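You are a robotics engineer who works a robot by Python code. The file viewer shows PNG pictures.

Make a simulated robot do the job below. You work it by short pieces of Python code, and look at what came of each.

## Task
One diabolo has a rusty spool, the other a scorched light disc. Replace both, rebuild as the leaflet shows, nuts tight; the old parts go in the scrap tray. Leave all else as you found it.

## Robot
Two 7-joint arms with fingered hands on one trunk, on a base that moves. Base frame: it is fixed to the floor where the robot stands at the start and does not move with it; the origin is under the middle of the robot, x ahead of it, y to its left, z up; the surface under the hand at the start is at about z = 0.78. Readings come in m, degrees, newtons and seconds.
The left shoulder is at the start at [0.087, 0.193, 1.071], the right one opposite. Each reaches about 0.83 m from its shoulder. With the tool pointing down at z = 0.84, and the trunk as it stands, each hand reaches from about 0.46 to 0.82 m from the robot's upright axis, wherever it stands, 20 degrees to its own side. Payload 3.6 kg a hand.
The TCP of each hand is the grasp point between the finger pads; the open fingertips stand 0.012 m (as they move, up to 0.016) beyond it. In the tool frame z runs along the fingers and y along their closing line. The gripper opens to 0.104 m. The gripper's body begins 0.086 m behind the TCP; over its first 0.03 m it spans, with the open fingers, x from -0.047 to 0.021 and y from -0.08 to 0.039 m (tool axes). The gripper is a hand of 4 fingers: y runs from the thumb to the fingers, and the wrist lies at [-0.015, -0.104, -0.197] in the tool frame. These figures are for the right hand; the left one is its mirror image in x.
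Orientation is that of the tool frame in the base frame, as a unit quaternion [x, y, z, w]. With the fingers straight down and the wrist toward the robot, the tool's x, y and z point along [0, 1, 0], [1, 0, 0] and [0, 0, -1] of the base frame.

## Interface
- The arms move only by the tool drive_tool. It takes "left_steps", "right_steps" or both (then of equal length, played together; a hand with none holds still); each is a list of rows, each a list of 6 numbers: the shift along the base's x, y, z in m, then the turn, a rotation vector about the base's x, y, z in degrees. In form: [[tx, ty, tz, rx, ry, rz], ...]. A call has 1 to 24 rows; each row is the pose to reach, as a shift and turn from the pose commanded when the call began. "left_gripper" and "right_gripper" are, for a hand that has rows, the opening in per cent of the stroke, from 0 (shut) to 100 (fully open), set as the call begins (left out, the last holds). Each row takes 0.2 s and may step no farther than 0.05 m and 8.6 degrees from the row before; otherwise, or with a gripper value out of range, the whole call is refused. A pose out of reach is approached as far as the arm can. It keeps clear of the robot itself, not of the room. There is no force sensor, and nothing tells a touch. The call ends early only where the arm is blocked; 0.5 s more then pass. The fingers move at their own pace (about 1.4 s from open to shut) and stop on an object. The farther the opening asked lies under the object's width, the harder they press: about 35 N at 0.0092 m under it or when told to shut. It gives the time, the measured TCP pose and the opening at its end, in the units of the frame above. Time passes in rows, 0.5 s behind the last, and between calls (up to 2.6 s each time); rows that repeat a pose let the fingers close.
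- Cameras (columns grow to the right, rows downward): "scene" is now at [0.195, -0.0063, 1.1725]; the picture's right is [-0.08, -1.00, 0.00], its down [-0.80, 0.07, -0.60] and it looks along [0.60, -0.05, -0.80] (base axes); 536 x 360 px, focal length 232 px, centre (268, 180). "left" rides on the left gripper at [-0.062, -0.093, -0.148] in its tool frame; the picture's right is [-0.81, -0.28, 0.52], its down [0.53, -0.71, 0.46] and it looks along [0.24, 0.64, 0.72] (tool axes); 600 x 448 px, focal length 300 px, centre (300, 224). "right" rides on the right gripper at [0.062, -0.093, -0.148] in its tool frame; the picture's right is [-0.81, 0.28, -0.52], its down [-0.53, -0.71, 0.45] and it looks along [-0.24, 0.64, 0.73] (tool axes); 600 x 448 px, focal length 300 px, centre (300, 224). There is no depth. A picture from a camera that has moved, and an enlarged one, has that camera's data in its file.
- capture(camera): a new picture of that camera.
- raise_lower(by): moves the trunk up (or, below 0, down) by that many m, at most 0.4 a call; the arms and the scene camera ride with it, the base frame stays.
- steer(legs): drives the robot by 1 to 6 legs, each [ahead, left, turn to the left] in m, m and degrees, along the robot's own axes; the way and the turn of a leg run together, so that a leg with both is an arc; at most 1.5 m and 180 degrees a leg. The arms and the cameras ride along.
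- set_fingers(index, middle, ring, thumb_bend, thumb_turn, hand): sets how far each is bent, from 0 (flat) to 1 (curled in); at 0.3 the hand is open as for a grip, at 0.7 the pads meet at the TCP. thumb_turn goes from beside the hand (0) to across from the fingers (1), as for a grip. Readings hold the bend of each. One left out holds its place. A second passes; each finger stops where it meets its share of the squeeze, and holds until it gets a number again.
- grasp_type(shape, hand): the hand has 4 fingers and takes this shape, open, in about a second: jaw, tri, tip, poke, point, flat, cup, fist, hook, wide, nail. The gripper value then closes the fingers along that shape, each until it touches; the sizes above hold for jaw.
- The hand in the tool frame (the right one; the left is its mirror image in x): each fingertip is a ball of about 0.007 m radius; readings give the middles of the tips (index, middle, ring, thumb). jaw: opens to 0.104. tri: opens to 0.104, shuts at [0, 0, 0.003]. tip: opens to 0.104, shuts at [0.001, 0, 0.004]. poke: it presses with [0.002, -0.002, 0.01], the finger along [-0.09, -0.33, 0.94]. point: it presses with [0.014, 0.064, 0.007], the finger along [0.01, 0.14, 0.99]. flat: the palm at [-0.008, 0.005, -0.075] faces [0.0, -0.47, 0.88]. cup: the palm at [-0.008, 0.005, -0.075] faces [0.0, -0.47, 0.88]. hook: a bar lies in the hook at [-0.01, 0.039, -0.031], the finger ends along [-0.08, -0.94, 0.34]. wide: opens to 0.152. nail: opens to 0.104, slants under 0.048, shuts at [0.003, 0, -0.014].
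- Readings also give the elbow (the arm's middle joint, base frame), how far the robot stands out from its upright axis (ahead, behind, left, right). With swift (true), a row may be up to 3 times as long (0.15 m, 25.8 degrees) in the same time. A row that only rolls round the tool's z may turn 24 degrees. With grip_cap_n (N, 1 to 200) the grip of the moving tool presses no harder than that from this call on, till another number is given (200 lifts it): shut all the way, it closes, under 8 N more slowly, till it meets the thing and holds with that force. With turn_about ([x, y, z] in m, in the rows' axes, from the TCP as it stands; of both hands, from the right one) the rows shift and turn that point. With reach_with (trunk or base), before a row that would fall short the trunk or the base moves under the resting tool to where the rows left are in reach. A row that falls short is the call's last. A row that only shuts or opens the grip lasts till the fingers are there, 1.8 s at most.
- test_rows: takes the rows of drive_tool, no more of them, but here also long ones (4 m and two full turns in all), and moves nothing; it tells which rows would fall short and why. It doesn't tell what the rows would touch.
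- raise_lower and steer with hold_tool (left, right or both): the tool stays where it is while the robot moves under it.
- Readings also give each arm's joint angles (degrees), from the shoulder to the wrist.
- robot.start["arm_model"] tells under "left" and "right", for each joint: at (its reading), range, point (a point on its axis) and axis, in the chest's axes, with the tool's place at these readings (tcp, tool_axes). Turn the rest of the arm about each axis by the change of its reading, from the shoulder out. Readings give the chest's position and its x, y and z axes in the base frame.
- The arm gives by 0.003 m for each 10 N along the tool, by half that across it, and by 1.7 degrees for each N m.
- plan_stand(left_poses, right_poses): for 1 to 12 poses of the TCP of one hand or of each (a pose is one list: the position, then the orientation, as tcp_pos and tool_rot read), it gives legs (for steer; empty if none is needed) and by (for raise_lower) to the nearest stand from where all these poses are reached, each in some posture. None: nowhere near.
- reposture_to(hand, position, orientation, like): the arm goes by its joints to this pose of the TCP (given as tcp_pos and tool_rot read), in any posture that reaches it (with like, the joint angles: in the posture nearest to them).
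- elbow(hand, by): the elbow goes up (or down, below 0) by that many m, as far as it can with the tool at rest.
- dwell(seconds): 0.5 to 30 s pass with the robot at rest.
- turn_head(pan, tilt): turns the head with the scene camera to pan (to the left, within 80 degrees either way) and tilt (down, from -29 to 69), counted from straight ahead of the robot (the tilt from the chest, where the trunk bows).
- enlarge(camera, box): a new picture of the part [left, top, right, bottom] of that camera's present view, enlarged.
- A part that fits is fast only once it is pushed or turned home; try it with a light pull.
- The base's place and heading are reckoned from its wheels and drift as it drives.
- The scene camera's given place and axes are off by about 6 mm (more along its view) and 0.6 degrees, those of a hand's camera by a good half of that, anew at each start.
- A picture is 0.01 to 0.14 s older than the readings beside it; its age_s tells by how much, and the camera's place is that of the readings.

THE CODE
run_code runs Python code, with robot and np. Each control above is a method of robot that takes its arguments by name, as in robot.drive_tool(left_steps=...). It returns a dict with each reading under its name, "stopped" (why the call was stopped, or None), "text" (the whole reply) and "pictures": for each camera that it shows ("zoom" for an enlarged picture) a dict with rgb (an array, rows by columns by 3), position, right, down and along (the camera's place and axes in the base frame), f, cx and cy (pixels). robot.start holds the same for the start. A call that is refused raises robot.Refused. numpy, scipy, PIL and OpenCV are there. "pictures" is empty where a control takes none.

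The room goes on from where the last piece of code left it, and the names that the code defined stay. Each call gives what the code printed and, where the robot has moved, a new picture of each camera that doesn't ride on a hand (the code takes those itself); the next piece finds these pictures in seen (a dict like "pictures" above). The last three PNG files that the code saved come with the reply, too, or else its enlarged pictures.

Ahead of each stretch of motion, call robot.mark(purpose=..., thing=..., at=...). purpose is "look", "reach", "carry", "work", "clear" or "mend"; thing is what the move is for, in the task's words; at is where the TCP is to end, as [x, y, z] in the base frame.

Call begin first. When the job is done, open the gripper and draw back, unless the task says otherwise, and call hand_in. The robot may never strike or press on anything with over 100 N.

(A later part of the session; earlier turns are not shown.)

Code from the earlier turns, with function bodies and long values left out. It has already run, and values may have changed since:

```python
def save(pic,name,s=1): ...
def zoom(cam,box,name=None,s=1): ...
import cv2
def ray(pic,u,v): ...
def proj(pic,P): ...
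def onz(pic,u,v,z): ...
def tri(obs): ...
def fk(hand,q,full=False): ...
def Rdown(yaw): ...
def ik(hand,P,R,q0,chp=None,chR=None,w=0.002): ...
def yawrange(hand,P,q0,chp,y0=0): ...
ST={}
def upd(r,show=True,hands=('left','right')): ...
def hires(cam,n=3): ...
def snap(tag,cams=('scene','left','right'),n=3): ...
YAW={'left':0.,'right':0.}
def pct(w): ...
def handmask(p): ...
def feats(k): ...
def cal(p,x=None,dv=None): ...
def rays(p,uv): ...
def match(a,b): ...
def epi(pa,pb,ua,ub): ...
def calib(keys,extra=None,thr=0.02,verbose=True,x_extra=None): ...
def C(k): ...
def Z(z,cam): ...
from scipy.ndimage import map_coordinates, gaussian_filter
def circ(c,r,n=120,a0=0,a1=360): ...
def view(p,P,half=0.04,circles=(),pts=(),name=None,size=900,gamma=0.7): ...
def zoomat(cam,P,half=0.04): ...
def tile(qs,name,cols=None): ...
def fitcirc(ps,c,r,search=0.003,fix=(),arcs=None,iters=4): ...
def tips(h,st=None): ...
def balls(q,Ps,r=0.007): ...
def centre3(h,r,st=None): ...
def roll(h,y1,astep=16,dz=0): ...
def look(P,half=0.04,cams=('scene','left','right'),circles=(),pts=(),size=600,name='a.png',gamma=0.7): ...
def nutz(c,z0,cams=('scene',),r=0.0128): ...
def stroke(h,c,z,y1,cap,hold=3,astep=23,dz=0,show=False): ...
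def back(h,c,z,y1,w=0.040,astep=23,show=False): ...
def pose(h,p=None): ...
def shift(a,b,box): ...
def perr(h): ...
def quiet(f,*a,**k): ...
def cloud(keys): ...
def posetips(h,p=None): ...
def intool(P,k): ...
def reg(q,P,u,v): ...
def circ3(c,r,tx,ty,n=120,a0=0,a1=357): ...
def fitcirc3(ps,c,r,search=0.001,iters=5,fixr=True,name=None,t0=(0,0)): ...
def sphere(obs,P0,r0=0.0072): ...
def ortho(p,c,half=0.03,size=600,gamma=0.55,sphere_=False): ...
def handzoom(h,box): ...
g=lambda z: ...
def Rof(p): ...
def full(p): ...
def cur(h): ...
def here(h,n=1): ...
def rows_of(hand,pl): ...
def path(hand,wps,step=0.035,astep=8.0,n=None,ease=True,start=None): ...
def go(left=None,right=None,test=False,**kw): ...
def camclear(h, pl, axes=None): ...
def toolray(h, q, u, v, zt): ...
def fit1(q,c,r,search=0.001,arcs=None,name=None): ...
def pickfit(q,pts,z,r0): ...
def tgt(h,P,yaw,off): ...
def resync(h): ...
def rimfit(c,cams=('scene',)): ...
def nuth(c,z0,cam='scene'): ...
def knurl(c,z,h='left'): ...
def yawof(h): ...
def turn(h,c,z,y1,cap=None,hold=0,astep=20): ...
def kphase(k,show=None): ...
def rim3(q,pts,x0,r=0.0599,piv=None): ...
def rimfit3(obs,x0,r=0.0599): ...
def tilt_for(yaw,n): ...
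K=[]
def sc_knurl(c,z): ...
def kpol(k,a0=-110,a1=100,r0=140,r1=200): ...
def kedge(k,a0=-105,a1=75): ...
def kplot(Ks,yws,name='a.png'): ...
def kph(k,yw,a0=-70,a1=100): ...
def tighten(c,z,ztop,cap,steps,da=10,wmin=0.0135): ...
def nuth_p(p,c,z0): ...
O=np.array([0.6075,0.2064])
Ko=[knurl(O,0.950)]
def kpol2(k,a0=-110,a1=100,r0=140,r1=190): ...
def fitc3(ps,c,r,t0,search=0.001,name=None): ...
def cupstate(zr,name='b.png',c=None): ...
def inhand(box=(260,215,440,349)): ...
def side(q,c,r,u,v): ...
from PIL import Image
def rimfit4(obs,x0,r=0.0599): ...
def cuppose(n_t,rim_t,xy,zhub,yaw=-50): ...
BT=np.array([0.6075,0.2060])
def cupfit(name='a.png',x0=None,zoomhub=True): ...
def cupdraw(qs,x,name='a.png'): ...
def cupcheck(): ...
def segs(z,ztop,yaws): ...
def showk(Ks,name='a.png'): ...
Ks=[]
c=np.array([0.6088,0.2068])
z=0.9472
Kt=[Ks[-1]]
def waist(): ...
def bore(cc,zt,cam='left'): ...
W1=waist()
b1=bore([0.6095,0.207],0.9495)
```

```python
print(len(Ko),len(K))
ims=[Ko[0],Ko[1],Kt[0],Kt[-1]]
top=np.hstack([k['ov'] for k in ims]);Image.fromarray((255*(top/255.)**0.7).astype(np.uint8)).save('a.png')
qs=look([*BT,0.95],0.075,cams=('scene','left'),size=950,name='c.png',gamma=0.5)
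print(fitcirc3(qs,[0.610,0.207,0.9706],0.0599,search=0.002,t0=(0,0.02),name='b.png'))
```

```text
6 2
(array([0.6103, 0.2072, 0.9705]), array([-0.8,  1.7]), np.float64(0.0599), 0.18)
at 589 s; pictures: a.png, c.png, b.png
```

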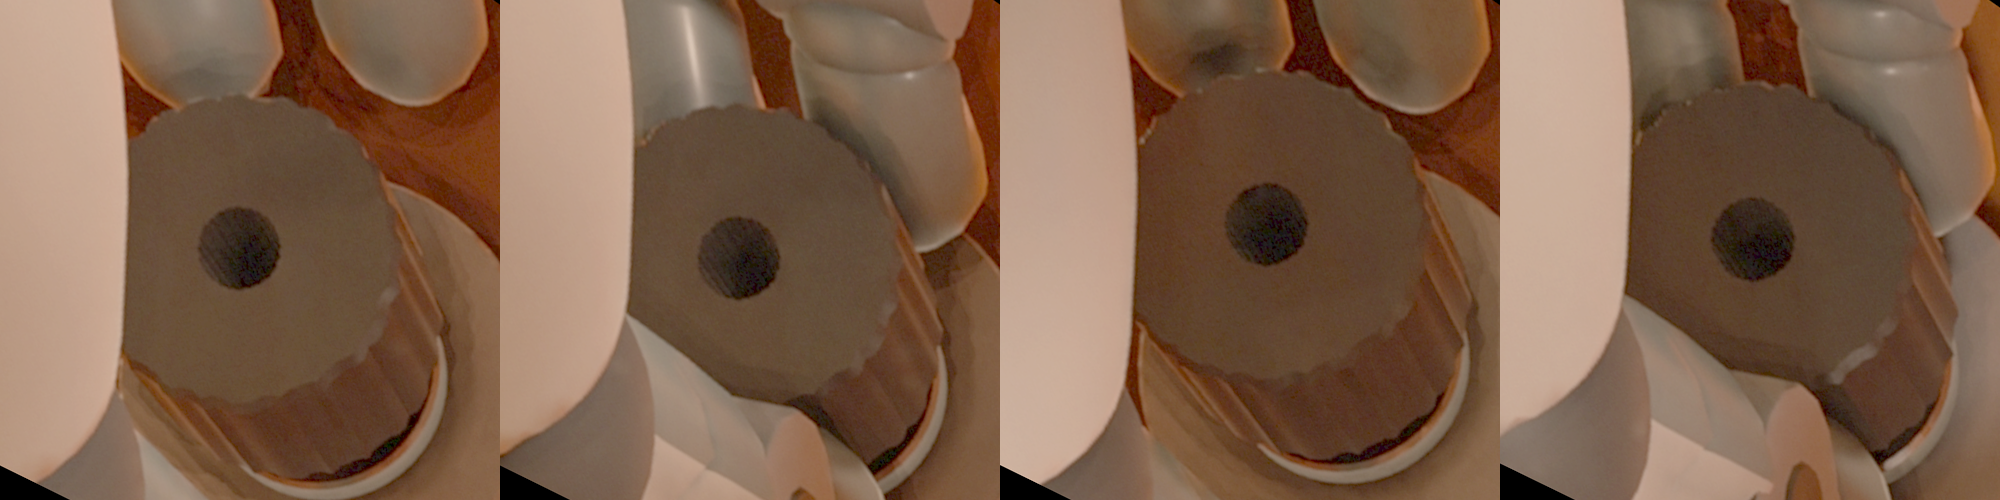

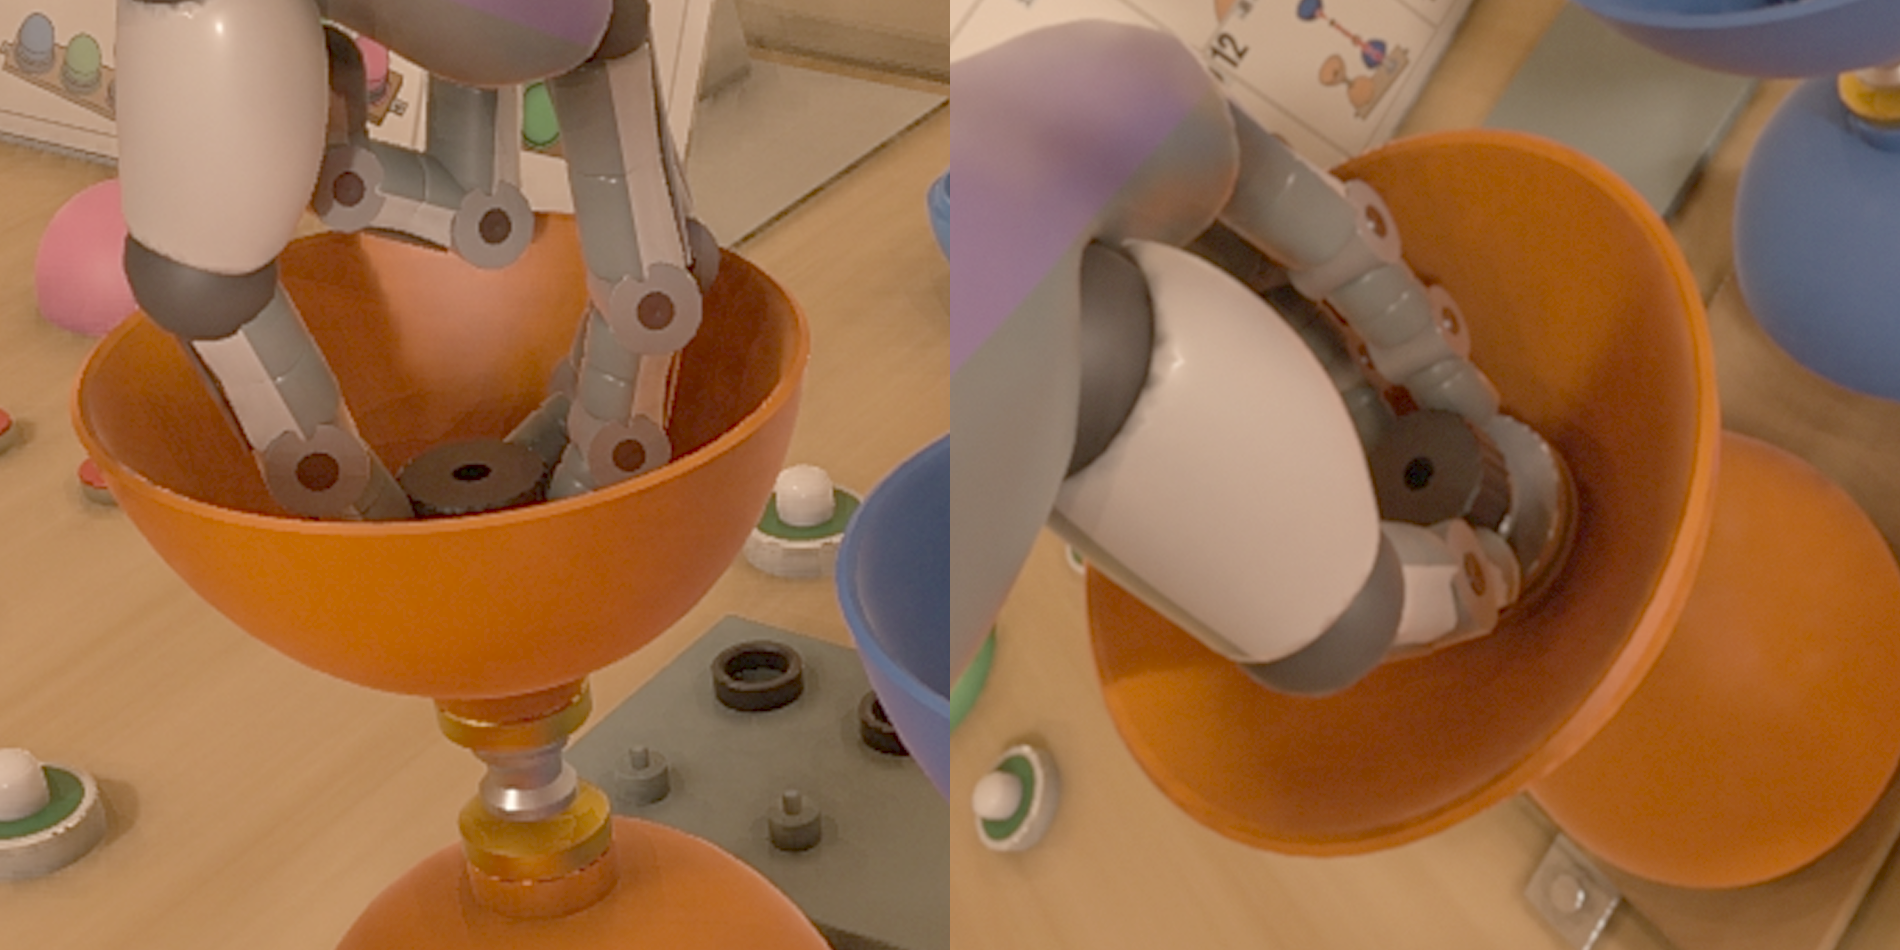

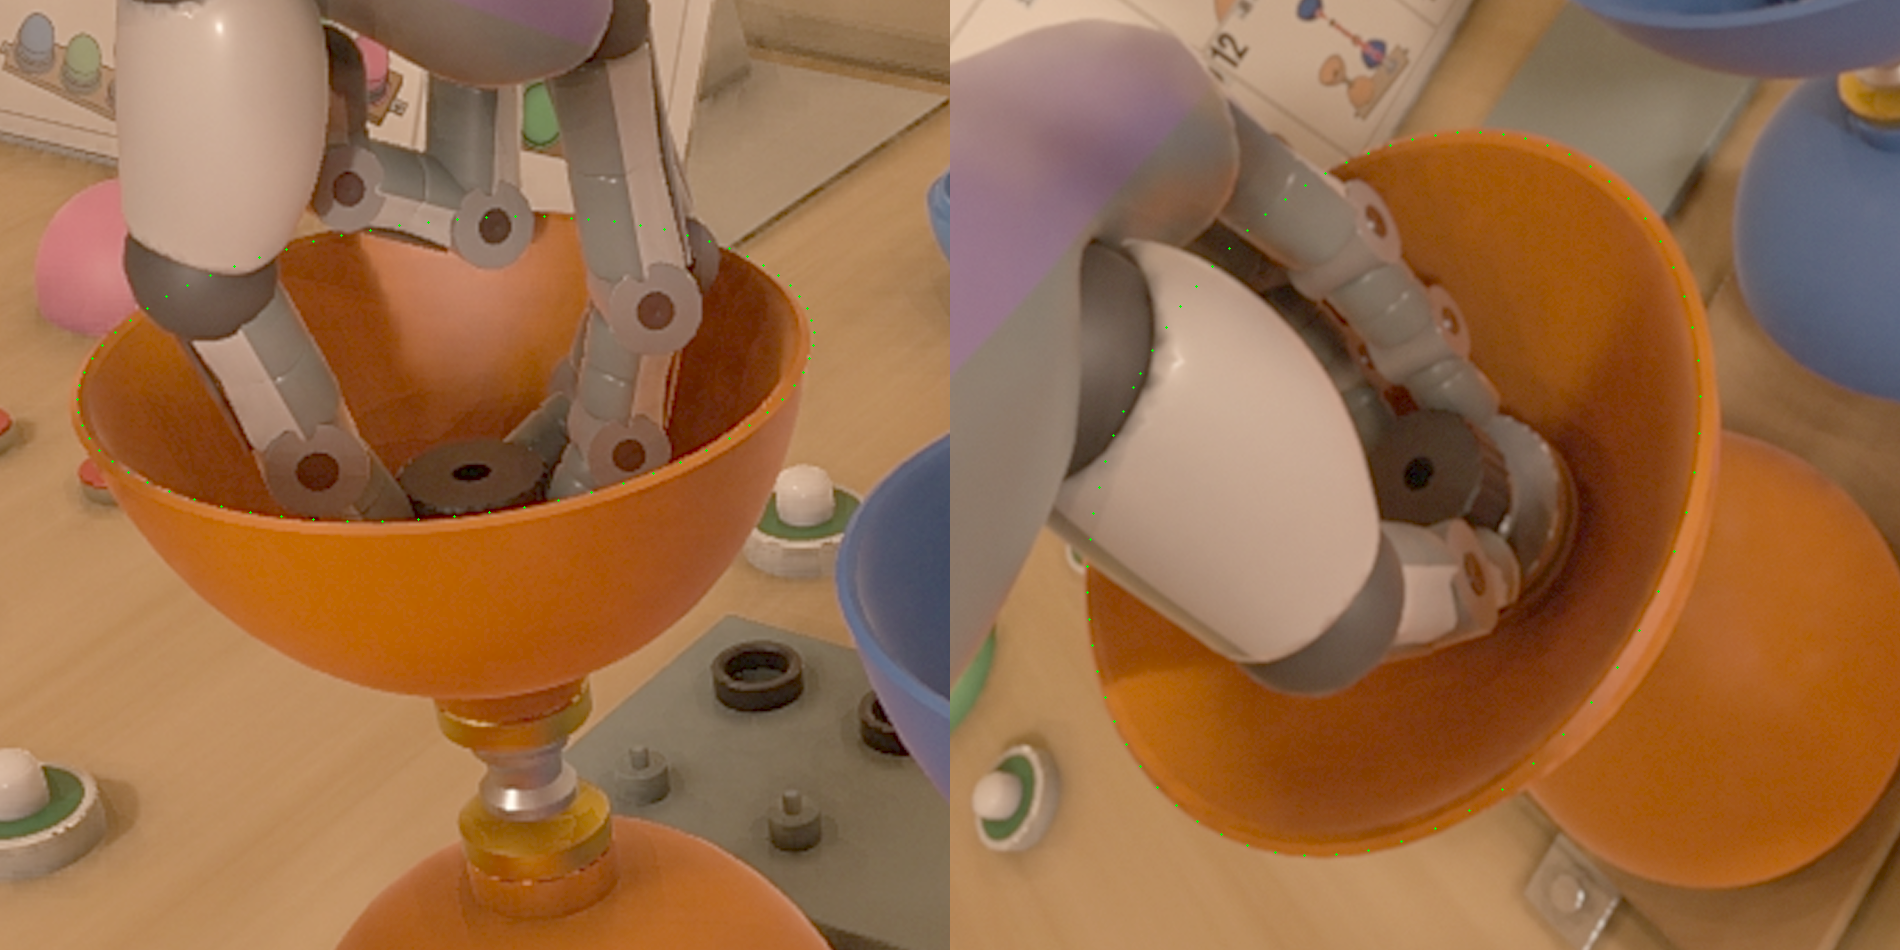

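```python
print(tri([(qs[0],472,471),(qs[1],469,472)]))
turn('left',c,z,YAW['left']-20);Kt.append(knurl(c,0.9497))
W2=waist();tile([W1,W2],'c.png')
showk(Kt[-3:])
```

```text
(array([0.6079, 0.2062, 0.9509]), [0.0004, 0.0004])
589.9 yaw -67.5 -67.5 [0.6088, 0.2045, 0.9476] 0.016 [-0.0089, 0.0127, 0.0037] [0.0102, 0.013, 0.0032] [-0.0014, -0.0188, 0.0014]
at 590 s; pictures: scene, c.png, a.png, b.png
```

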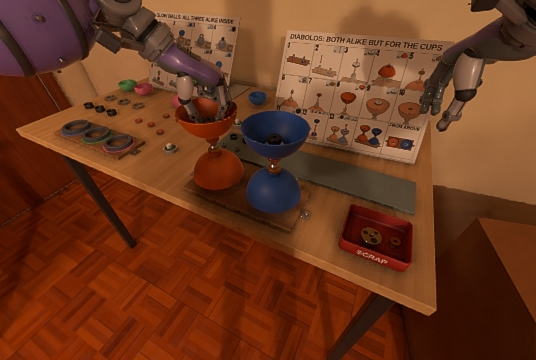

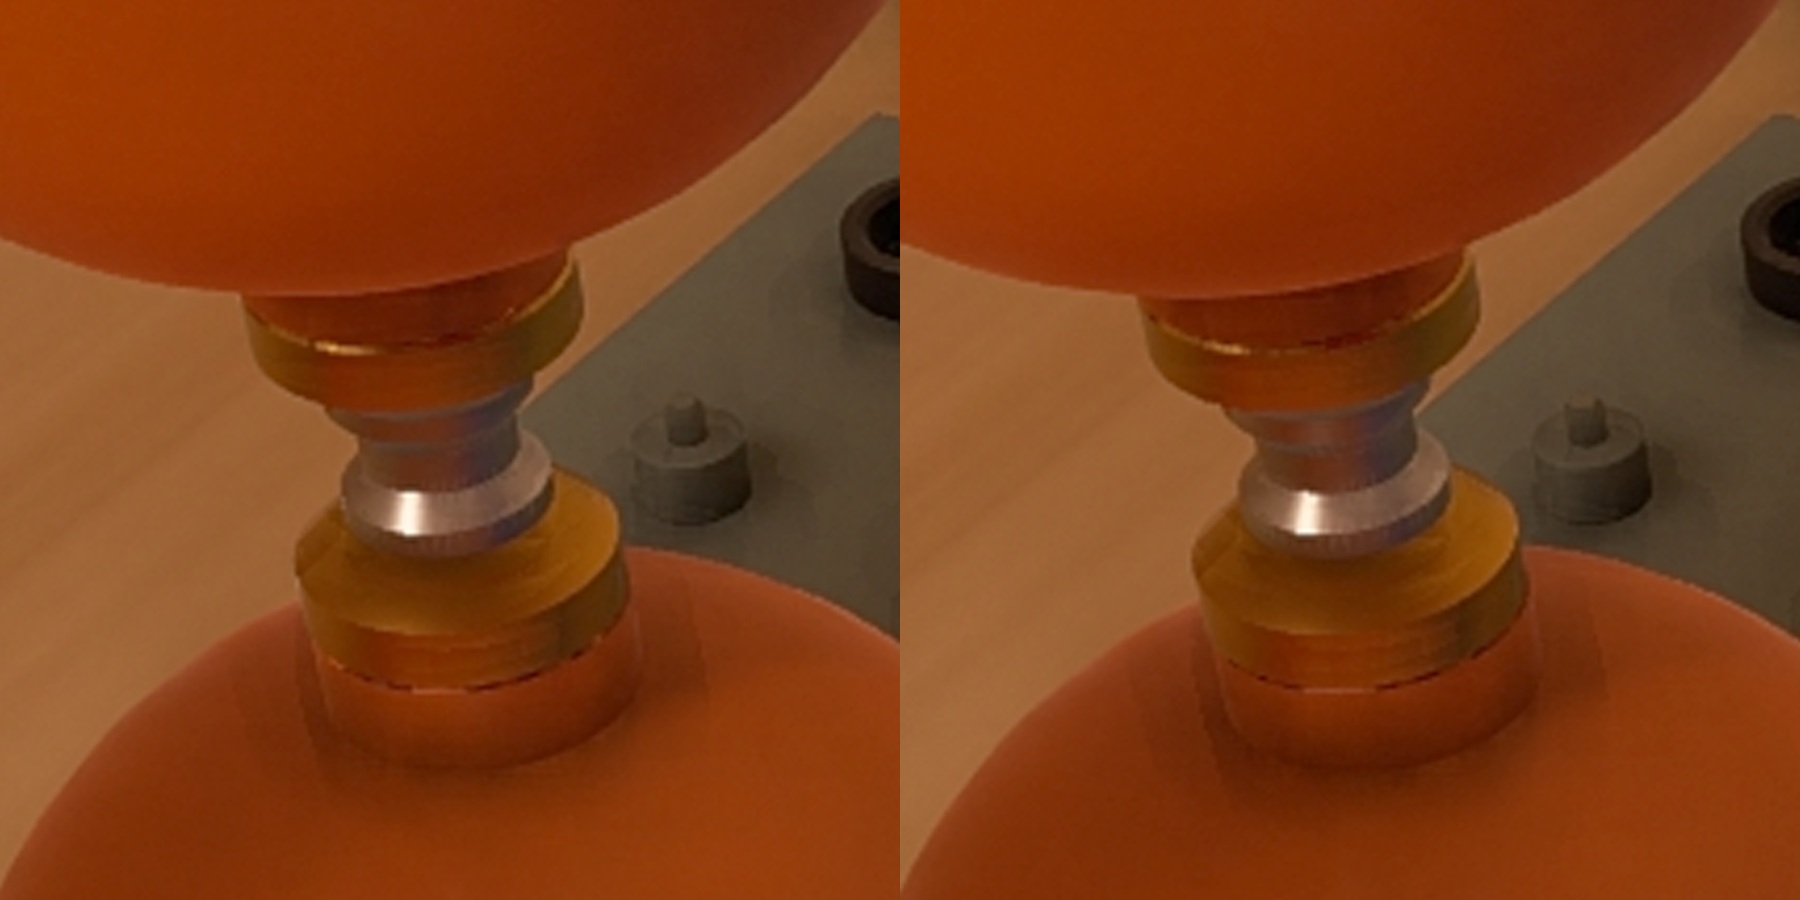

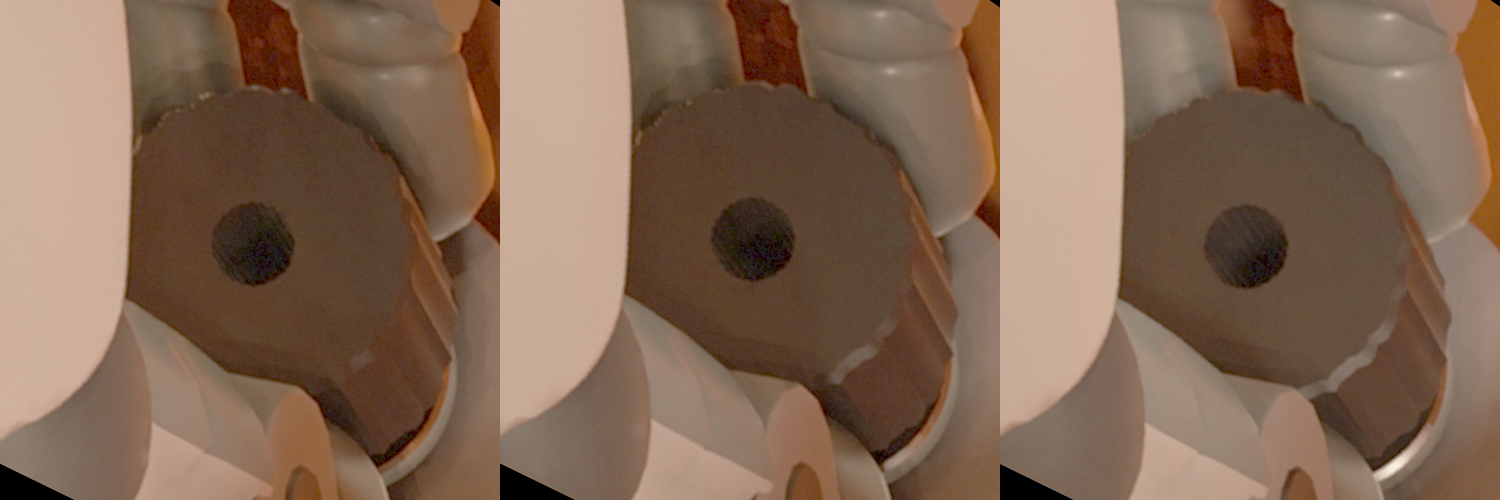

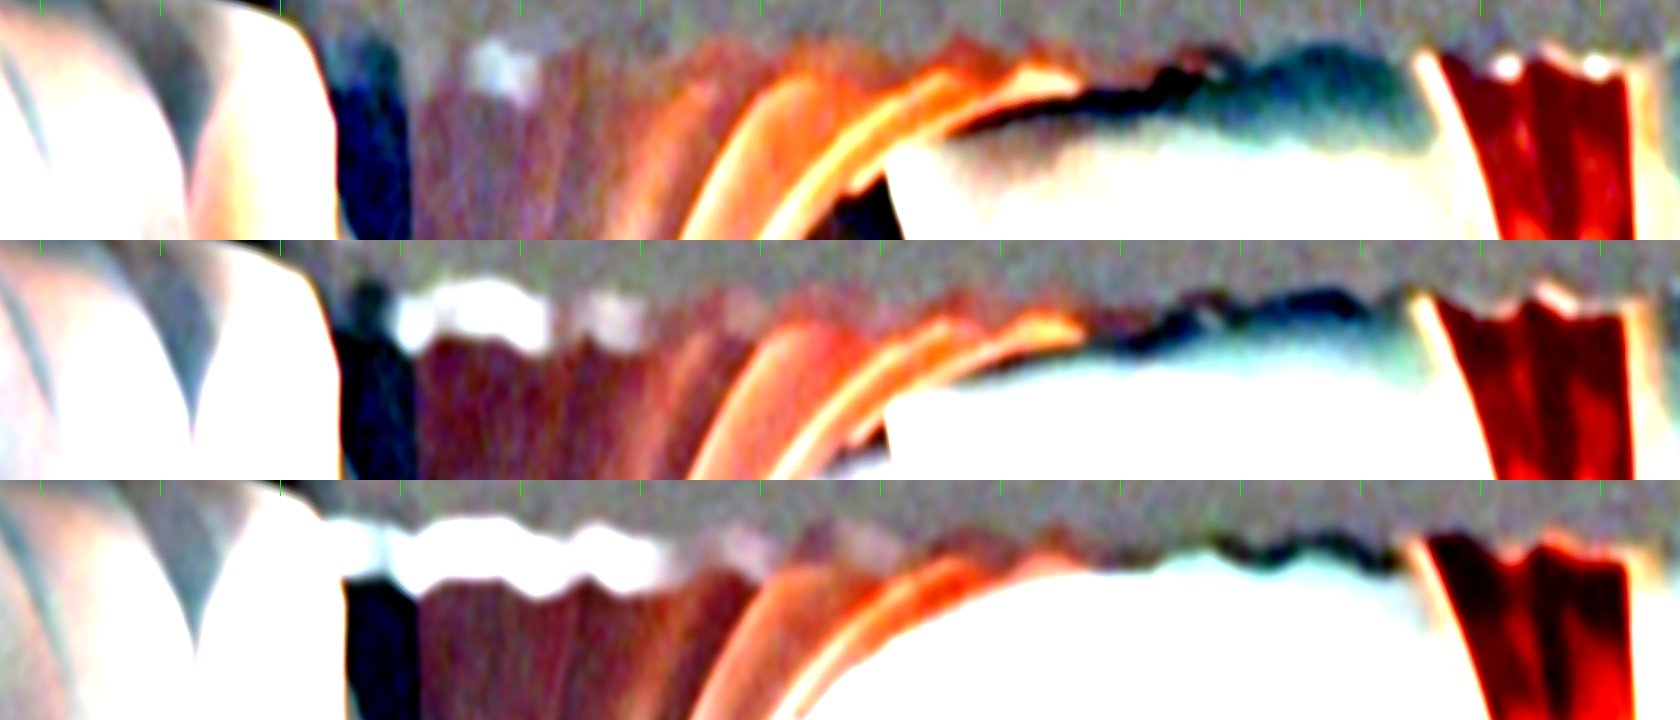

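```python
c=np.array([0.6078,0.2066]);z=0.9472
quiet(back,'left',c,z,105)
print(perr('left')[0],nuth(O,0.950))
qs=look([*BT,0.95],0.075,cams=('scene','left'),size=950,name='c.png',gamma=0.5,circles=[([*O,0.9706],0.0599),([*BT,0.950],0.013)])
Kn=knurl(c,0.9497);showk([Ko[0],Kt[0],Kn])
```

```text
[ 1.6 -1.4  0.3] ('rim', array([0.6074, 0.2071]), 'nut', array([0.6076, 0.2065, 0.95  ]), 2129)
at 593 s; pictures: scene, c.png, a.png, b.png
```

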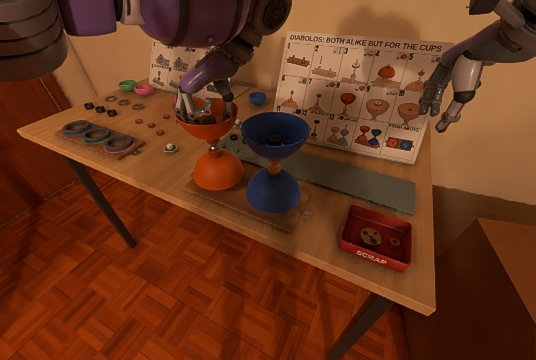

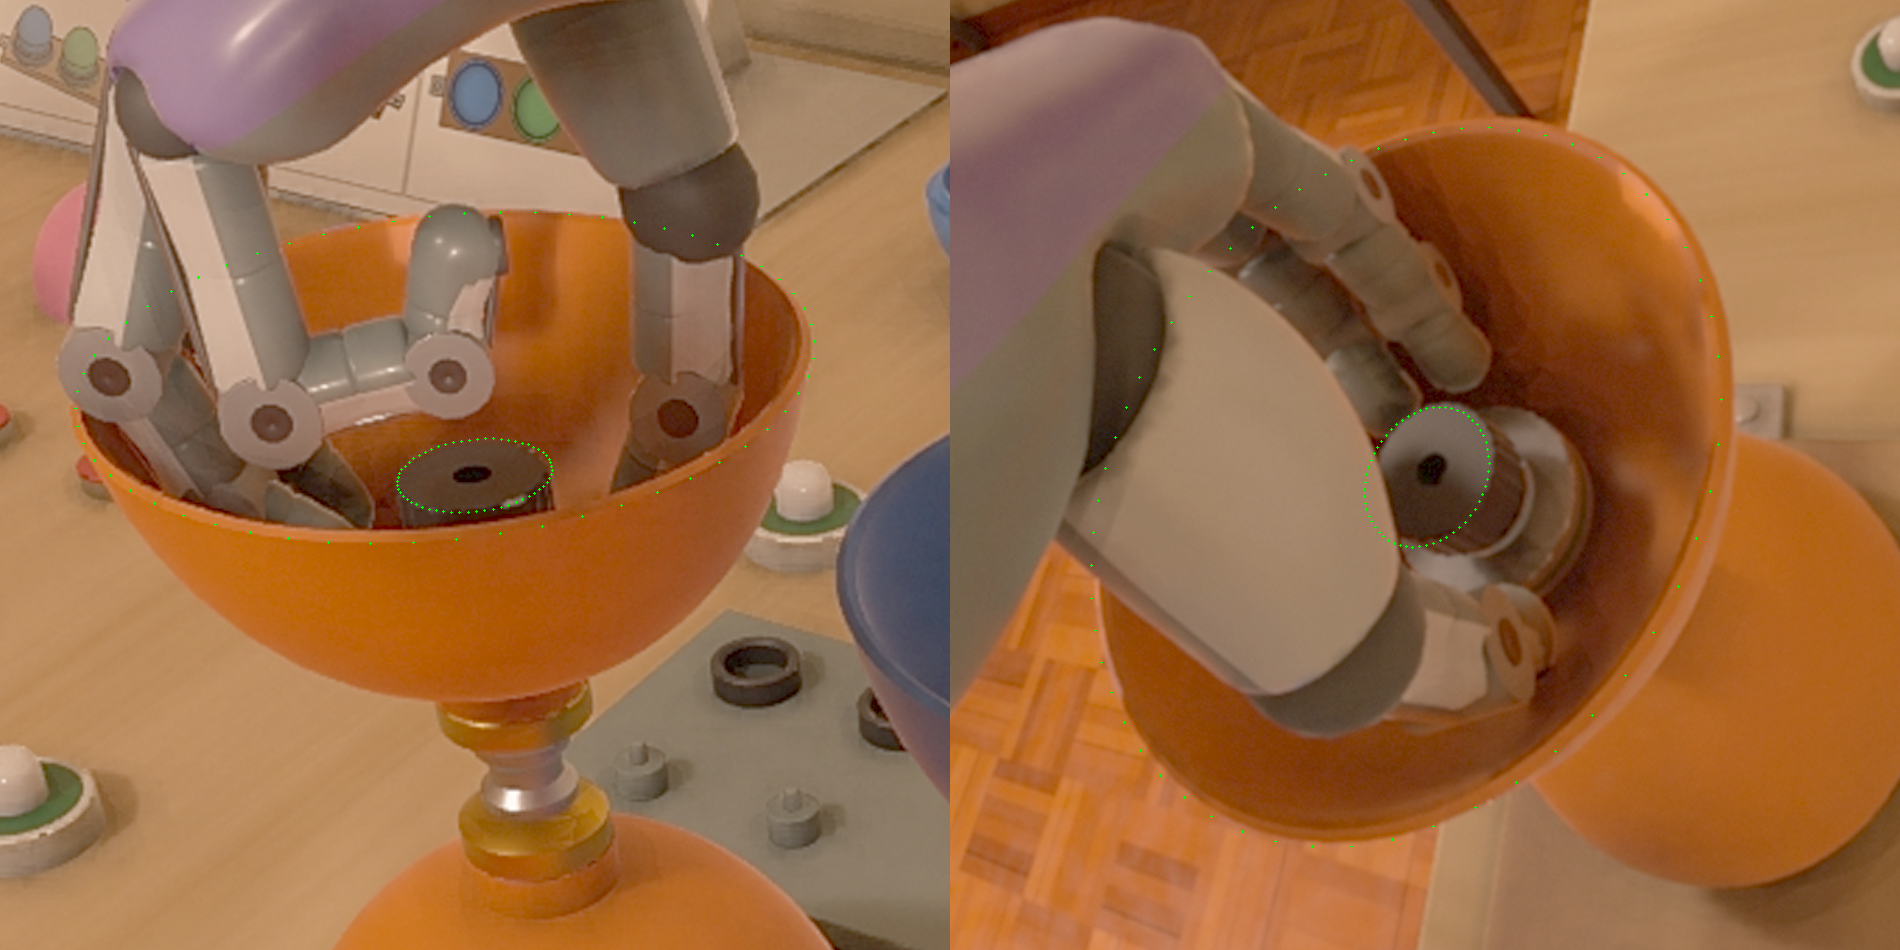

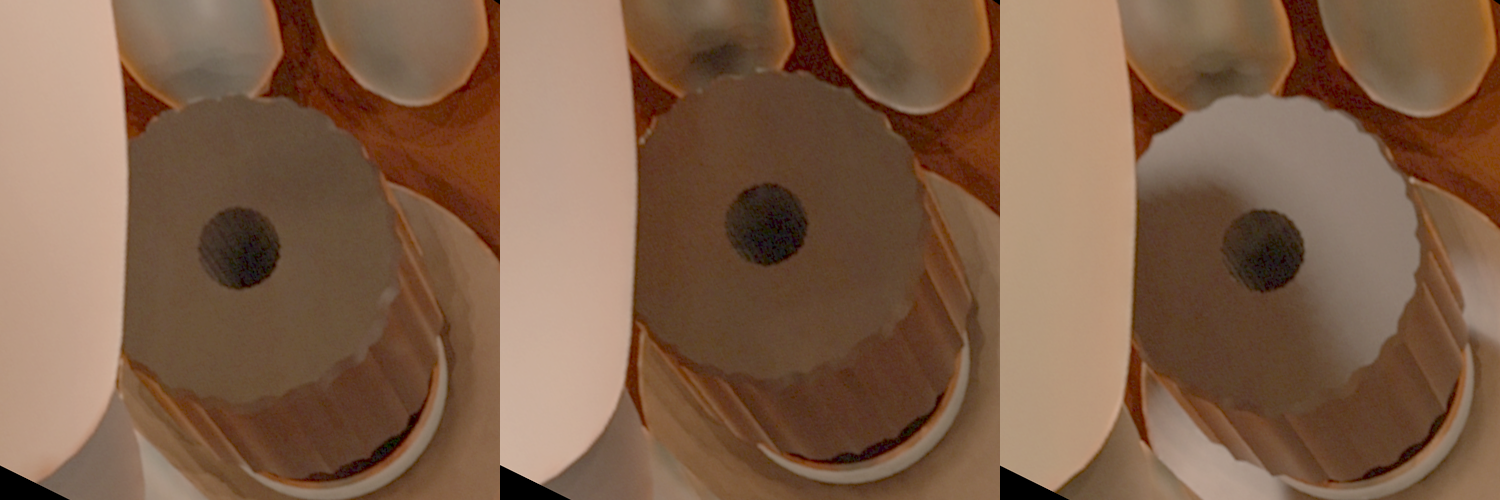

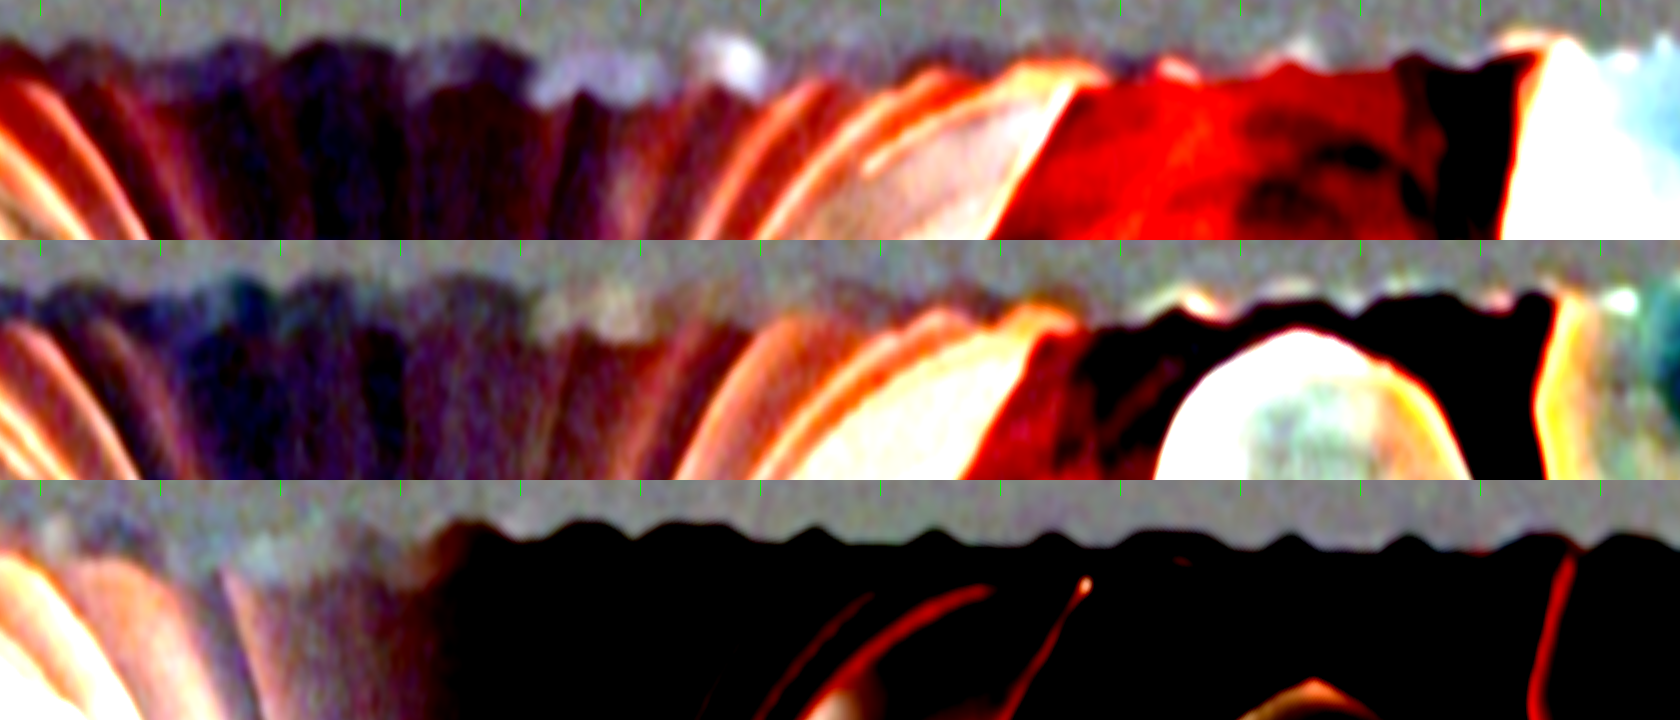

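```python
def kcentre(k):
    im=k['ov'].astype(float);g_=gaussian_filter(im.sum(2),2)
    sub=g_[130:350,170:350];mn=np.percentile(sub,3)
    yy,xx=np.unravel_index(gaussian_filter(sub,18).argmin(),sub.shape)
    # refine: circle of radius 41 px on the radial gradient
    best=None;a=np.radians(np.arange(0,360,5))
    for dy in range(-24,25,1):
        for dx in range(-24,25,1):
            u=xx+170+dx;v=yy+130+dy
            o=g_[(v+45*np.sin(a)).astype(int),(u+45*np.cos(a)).astype(int)];i=g_[(v+36*np.sin(a)).astype(int),(u+36*np.cos(a)).astype(int)]
            s=np.mean(np.log(o+10)-np.log(i+10))
            if best is None or s>best[0]: best=(s,u,v)
    return best[1],best[2]
def kfeat(k,a0=-72,a1=5):
    cu,cv_=kcentre(k);f=gaussian_filter(np.log(k['ov'].astype(float).sum(2)+10),1.6).astype(np.float32)
    # walk along the ribs: from the top edge down the side (towards the camera's foot)
    a=np.radians(np.arange(a0,a1,0.25));t=np.arange(8,60,2.)
    A,T=np.meshgrid(a,t);U=cu+158*np.cos(A)+T*0.55;V=cv_-158*np.sin(A)+T*0.83
    p=cv2.remap(f,U.astype(np.float32),V.astype(np.float32),cv2.INTER_CUBIC).mean(0)
    g=np.gradient(p);g/=gaussian_filter(abs(g),25)+1e-4
    return np.clip(g,-3,3)
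def klag(k0,k1):
    f0,f1=kfeat(k0),kfeat(k1);out=[]
    sh=np.arange(-40,100)
    for s in sh:
        a,b=(f0[:len(f0)-s],f1[s:]) if s>=0 else (f0[-s:],f1[:len(f1)+s])
        out.append(np.corrcoef(a,b)[0,1])
    out=np.array(out);pk=[i for i in range(1,len(sh)-1) if out[i]>out[i-1] and out[i]>=out[i+1]]
    pk=sorted(pk,key=lambda i:-out[i])[:3]
    return [(sh[i]*0.25,round(out[i],2)) for i in pk]
for L,nm in((Ko,'Ko'),(Ks,'Ks'),(Kt,'Kt')):
    print(nm)
    for a,b in zip(L[:-1],L[1:]): print('  ',[(float(x),float(y)) for x,y in klag(a,b)])
Image.fromarray(np.vstack([kpol(k)['ov'][:200] for k in Ko])).save('b.png')
```

```text
Ko
   [(-1.25, 0.78), (13.5, 0.38)]
   [(-4.0, 0.69), (10.75, 0.45)]
   [(-2.0, 0.77), (13.75, 0.29), (5.25, -0.23)]
   [(0.75, 0.97), (17.25, 0.43), (10.0, -0.21)]
   [(0.5, 0.96), (16.75, 0.43)]
Ks
   [(4.0, 0.91), (19.5, 0.45)]
   [(0.0, 0.95), (16.5, 0.39)]
   [(14.75, 0.86), (-3.5, 0.37), (1.25, 0.12)]
   [(-0.75, 0.48), (18.5, 0.2), (11.25, 0.15)]
Kt
   [(0.75, 0.75), (17.5, 0.32), (14.75, 0.2)]
   [(0.5, 0.73), (18.0, 0.25), (12.5, 0.14)]
   [(0.0, 0.85), (16.75, 0.37), (11.75, -0.01)]
   [(0.25, 0.93), (16.25, 0.21), (13.0, 0.1)]
   [(0.25, 0.86), (15.25, 0.25), (9.5, -0.2)]
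   [(0.5, 0.91), (16.25, 0.23), (20.25, 0.16)]
at 593 s; pictures: b.png
```

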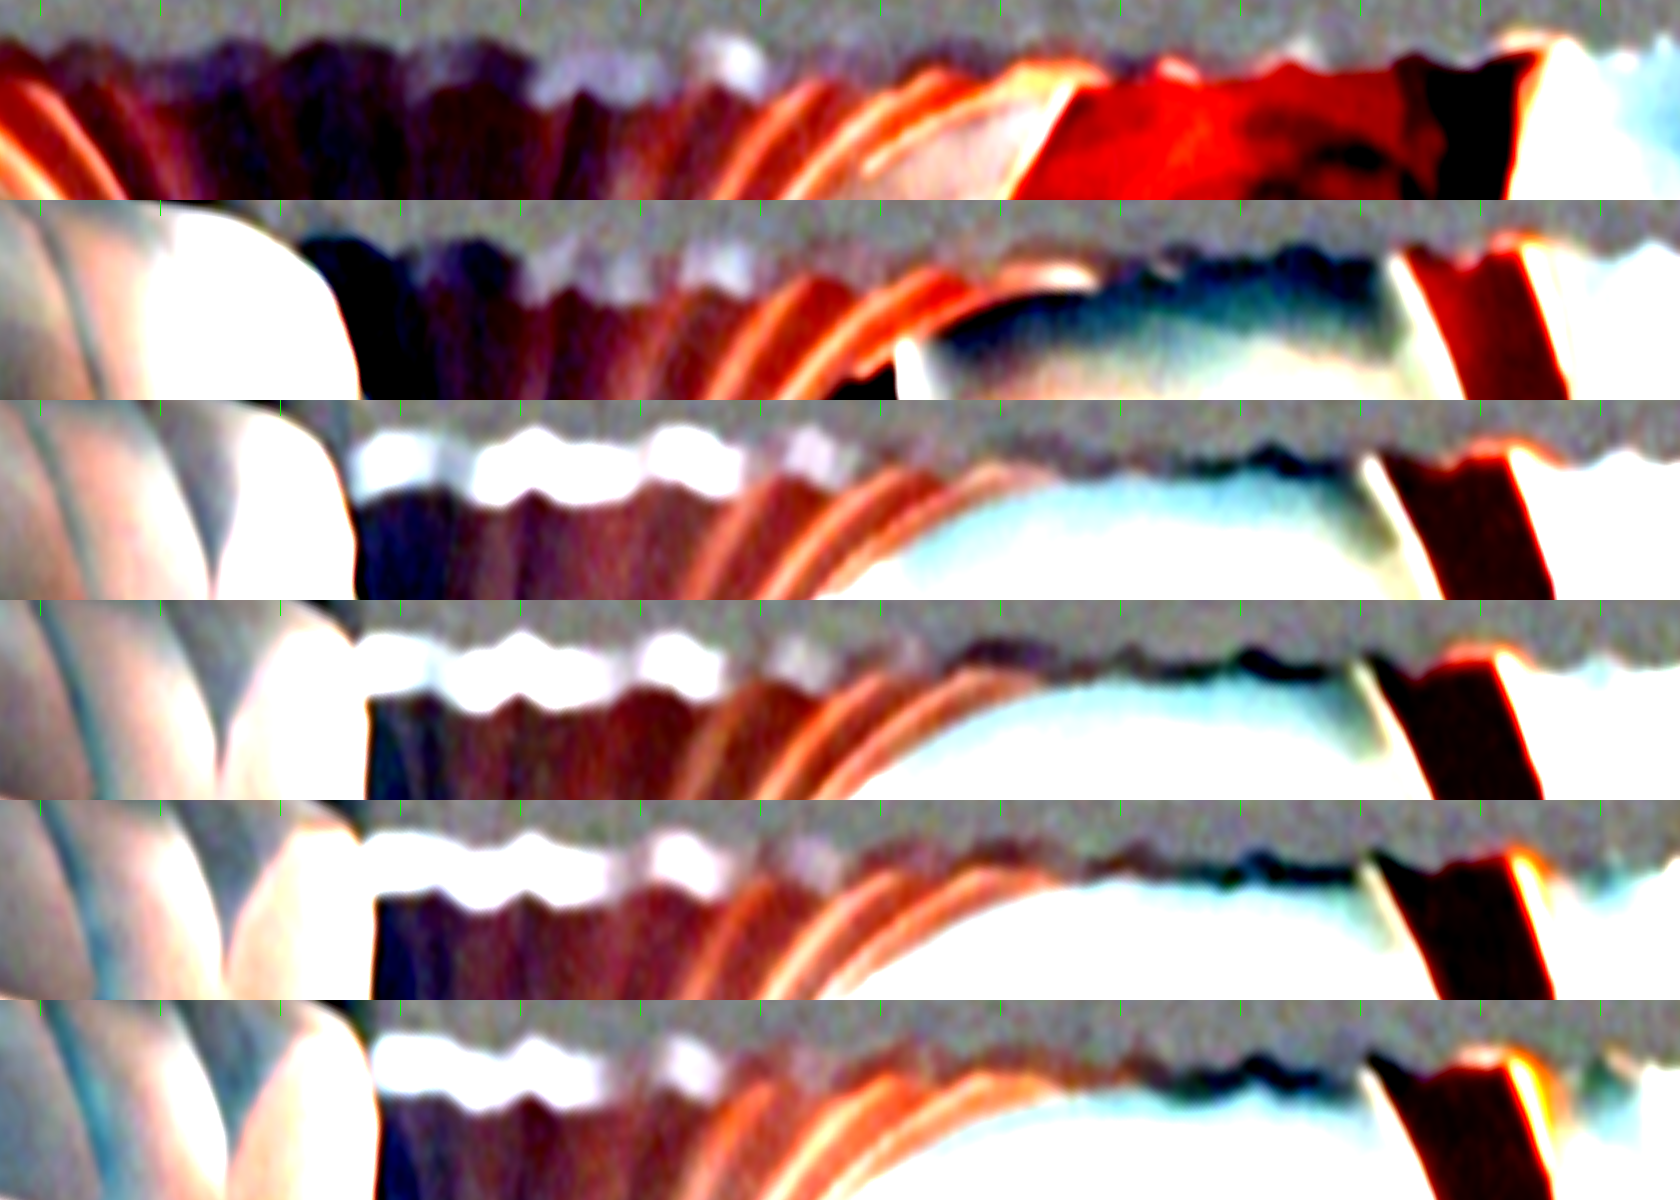

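```python
c=np.array([0.6075,0.2072])
Ku=[]
turn('left',c,z,105,cap=20,hold=2);Ku.append(knurl(c,0.9497))
def stepon(da,n,lim=2.5):
    for i in range(n):
        turn('left',c,z,YAW['left']-da);Ku.append(knurl(c,0.9497));L=klag(Ku[-2],Ku[-1]);print('    lag',[(float(x),float(y)) for x,y in L],kcentre(Ku[-1]))
        if abs(L[0][0])>lim or L[0][1]<0.5 or ST['left_gripper_width']<0.0138 or ST['left_fingertips'][3][0]<-0.0035 or ST['left_fingertips'][3][1]>-0.015: print('stop');break
stepon(20,9)
showk(Ku[-3:])
```

```text
594.7 yaw 105 104.9 [0.6084, 0.2053, 0.9484] 0.0174 [-0.0085, 0.0143, 0.0039] [0.0076, 0.014, 0.0037] [-0.0012, -0.0187, 0.0025]
595.6 yaw 85.0 84.8 [0.6084, 0.205, 0.9483] 0.0172 [-0.0085, 0.0143, 0.0039] [0.0083, 0.0126, 0.0032] [-0.0029, -0.0197, 0.003]
    lag [(9.5, 0.76), (-4.25, 0.23)] (np.int64(270), np.int64(257))
stop
at 596 s; pictures: scene, a.png, b.png
```

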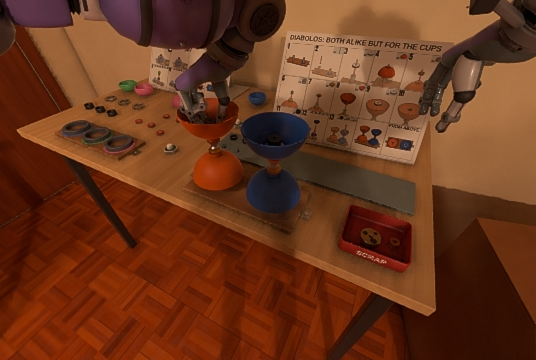

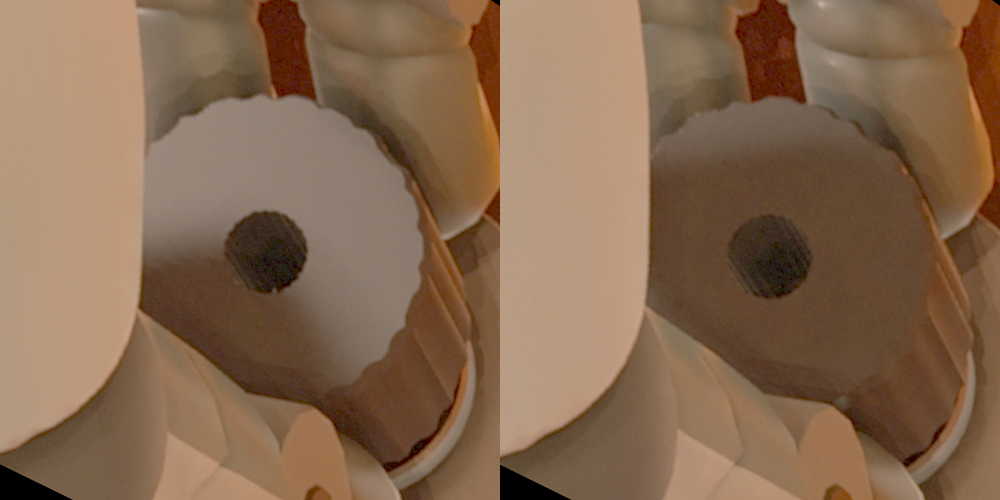

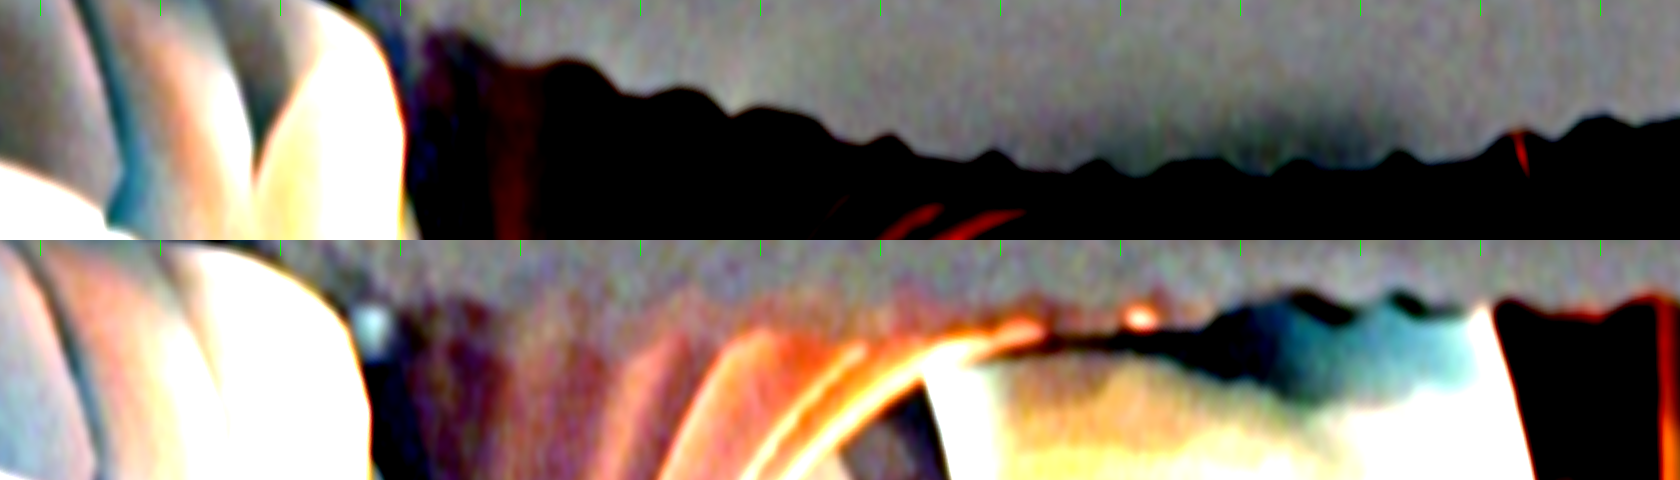

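```python
stepon(10,1)
showk(Ku[-3:])
```

```text
596.3 yaw 75.0 75.2 [0.6088, 0.2056, 0.9484] 0.016 [-0.0085, 0.0143, 0.0039] [0.01, 0.0126, 0.0043] [-0.002, -0.0173, 0.0028]
    lag [(-1.75, 0.93), (12.0, 0.37)] (np.int64(278), np.int64(251))
at 596 s; pictures: scene, a.png, b.png
```

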